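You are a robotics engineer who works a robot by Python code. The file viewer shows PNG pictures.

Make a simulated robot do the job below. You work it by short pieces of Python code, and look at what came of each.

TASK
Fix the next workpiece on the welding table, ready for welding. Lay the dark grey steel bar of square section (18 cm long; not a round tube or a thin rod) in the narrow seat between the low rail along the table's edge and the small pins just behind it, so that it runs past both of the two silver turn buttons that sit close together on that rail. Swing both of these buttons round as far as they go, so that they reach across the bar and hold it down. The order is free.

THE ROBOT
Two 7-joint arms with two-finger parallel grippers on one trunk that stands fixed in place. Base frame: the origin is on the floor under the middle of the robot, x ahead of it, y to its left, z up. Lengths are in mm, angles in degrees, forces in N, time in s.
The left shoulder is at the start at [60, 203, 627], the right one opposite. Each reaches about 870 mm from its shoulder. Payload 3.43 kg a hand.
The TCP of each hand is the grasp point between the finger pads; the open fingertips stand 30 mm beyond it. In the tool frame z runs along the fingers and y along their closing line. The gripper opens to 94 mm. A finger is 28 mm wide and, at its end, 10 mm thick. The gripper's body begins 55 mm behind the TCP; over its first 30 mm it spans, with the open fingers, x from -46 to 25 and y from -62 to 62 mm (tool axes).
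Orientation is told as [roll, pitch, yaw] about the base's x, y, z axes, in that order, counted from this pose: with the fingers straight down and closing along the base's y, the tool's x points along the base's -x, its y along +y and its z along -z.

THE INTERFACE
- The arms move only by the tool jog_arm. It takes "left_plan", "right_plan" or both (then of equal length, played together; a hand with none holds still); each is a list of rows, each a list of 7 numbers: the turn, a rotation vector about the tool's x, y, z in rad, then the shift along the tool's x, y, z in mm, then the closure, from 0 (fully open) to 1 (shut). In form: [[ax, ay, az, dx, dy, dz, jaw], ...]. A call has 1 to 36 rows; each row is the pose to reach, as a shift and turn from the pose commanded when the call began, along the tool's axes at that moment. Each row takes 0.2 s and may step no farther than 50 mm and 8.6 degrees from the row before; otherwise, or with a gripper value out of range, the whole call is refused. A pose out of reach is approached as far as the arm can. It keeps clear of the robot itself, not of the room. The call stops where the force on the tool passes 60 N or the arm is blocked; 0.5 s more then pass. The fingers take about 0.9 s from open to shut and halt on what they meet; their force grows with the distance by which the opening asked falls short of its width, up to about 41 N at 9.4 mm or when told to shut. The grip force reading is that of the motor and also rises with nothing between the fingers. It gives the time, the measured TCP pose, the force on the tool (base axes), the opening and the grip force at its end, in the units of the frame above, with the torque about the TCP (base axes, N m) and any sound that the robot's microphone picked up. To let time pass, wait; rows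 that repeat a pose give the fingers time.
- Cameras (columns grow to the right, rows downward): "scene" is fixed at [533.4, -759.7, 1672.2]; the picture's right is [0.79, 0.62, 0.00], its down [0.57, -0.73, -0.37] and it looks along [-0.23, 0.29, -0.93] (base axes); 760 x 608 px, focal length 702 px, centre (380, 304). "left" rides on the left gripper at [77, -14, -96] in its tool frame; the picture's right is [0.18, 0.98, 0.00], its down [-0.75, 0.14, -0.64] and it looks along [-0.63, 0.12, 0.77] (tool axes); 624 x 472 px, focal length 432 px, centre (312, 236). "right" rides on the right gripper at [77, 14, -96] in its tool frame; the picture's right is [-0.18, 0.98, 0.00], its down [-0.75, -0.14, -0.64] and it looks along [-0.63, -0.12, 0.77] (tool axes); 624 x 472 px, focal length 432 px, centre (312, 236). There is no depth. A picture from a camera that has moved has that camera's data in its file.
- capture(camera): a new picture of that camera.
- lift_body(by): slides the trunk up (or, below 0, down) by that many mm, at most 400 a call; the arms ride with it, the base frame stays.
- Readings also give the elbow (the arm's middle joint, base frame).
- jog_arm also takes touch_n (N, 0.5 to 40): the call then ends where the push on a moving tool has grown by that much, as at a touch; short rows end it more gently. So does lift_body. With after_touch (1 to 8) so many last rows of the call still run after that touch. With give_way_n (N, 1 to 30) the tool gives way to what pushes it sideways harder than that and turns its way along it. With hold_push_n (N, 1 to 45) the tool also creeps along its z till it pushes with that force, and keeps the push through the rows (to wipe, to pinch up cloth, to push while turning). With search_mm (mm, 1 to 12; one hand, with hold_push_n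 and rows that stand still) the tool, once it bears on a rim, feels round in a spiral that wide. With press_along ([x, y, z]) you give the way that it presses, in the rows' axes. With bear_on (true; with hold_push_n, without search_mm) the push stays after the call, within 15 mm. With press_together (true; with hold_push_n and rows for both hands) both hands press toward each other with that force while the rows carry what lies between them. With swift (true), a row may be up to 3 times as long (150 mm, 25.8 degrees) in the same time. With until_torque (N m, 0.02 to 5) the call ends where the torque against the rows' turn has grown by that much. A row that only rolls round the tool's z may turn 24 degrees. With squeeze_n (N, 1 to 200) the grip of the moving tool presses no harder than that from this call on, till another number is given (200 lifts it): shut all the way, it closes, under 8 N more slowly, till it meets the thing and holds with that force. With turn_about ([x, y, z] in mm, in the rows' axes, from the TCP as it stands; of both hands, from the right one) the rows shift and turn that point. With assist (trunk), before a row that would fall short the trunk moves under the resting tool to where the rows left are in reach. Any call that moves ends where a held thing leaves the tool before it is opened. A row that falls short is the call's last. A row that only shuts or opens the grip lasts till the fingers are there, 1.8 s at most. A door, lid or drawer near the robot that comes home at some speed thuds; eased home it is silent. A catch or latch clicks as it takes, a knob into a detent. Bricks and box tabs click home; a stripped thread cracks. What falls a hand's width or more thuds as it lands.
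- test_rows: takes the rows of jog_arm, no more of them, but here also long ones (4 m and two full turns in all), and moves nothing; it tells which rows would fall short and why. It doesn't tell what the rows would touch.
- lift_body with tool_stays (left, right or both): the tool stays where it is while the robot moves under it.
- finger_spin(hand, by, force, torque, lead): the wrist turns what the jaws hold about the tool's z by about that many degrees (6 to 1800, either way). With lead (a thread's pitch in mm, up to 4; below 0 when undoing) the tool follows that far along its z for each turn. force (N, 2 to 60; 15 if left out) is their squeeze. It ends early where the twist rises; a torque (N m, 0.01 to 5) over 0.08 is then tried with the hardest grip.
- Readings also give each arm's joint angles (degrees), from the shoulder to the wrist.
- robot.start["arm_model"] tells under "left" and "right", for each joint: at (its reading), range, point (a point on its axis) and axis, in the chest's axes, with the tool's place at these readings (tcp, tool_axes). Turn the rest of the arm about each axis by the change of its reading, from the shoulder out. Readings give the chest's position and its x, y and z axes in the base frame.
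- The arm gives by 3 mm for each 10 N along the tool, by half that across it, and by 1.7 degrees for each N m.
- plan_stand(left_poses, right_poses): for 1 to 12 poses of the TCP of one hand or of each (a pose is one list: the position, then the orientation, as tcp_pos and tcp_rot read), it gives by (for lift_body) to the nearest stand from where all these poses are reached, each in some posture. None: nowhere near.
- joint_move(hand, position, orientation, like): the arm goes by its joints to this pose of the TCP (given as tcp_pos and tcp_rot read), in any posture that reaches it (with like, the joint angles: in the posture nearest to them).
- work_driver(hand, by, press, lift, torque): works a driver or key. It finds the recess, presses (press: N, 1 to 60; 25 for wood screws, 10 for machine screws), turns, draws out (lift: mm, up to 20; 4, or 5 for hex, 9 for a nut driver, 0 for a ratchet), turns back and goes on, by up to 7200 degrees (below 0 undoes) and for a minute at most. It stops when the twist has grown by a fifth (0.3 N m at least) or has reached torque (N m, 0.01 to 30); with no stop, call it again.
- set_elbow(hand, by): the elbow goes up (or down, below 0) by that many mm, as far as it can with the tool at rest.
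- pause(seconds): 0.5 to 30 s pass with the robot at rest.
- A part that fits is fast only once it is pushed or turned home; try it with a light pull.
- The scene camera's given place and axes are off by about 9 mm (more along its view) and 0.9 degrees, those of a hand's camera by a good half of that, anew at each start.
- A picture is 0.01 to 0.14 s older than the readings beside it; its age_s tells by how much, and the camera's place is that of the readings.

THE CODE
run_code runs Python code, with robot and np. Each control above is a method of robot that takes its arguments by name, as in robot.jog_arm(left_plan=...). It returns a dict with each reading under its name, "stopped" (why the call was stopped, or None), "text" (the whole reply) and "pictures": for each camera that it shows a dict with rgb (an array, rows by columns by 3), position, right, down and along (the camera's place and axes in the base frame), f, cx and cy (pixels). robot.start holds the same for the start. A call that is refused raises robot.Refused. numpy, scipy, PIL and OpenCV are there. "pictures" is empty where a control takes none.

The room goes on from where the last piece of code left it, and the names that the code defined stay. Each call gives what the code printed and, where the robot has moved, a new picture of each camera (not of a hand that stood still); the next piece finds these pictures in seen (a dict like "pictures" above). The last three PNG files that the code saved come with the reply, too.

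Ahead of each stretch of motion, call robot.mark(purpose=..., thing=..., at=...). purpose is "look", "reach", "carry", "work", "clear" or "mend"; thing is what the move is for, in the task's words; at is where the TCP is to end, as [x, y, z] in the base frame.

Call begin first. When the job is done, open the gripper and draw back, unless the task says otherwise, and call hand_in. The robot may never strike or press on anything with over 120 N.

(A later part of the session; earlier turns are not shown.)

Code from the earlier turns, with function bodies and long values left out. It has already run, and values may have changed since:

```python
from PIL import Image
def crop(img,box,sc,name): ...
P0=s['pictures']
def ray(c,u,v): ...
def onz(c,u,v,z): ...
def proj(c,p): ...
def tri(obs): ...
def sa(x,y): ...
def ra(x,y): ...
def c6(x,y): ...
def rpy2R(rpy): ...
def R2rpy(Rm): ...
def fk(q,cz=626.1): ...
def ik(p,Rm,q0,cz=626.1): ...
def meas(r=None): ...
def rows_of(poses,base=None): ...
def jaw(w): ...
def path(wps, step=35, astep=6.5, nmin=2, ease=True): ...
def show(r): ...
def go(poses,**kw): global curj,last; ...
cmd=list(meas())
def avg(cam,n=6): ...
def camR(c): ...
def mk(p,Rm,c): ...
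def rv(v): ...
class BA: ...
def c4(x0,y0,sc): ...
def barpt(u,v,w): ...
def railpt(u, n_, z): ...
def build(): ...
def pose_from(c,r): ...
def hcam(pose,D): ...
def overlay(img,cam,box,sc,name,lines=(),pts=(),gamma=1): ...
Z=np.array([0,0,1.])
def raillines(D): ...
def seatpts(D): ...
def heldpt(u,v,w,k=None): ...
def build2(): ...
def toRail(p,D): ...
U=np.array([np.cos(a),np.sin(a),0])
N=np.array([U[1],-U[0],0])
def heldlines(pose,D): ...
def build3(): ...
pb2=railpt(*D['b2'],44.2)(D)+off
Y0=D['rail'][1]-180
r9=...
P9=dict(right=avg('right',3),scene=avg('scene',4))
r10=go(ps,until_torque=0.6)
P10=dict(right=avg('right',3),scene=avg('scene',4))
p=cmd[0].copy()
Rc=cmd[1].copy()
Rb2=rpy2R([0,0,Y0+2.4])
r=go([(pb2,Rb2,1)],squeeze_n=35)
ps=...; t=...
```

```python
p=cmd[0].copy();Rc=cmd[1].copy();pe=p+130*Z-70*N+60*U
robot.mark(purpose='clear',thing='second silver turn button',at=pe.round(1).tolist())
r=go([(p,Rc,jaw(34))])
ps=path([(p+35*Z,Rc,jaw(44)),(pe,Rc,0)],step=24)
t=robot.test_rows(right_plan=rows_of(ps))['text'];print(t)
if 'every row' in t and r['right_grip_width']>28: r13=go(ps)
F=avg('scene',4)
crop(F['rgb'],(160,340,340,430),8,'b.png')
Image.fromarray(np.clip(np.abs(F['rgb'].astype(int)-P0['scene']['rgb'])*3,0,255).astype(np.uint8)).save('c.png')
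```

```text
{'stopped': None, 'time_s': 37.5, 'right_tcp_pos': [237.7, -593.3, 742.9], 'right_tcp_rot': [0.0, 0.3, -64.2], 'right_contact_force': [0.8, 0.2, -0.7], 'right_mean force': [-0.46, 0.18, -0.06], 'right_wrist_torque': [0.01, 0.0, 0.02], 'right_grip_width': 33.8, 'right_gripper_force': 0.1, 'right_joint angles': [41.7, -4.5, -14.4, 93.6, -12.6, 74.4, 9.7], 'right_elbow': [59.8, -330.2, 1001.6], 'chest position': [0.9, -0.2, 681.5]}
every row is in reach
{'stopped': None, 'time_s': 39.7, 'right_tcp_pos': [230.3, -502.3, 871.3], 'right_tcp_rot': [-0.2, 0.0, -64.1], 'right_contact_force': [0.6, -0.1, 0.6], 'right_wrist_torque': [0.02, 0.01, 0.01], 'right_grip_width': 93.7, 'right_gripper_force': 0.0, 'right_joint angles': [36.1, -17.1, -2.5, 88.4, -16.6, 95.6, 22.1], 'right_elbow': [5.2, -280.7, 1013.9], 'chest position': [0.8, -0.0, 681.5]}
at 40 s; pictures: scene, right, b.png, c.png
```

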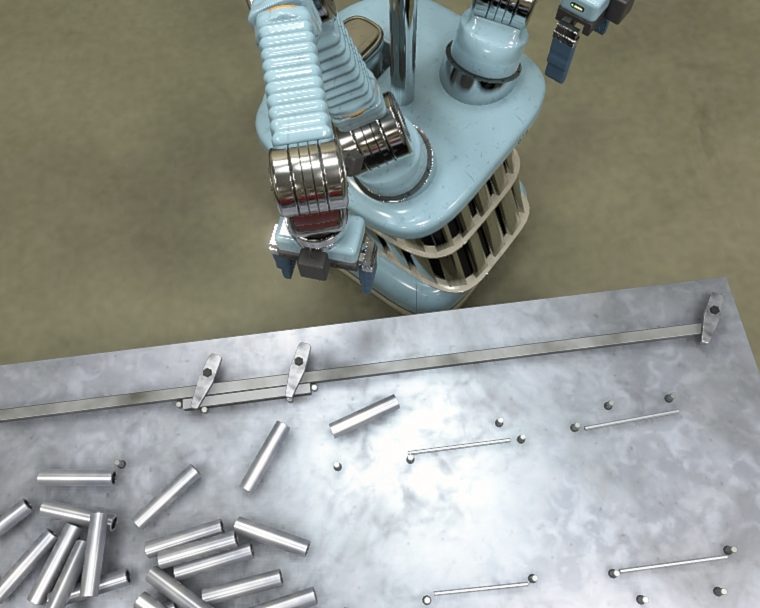

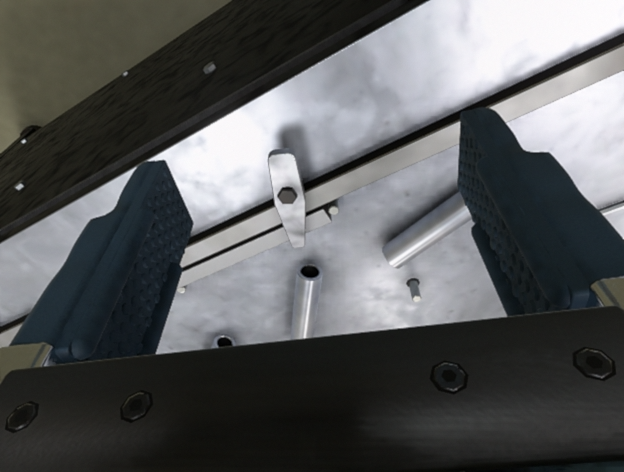

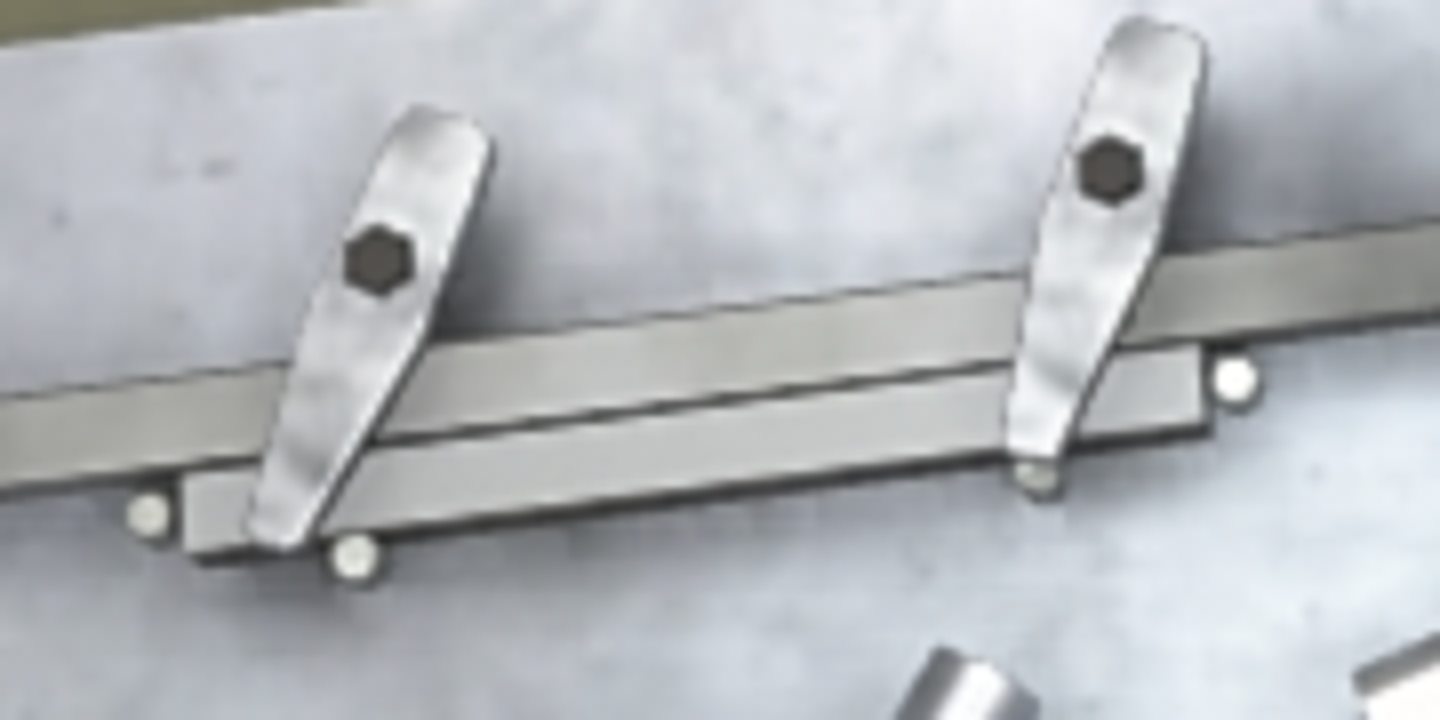

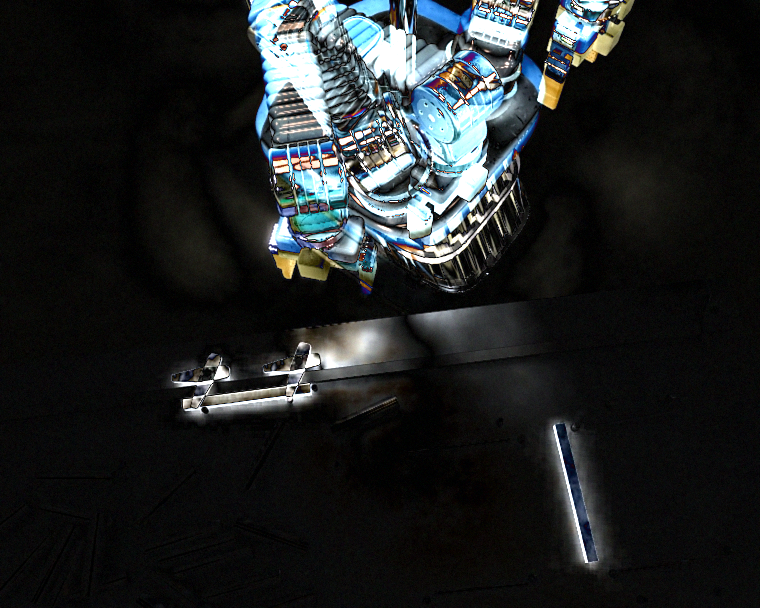

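Request:
hand_in()

```text
Handed in.
```

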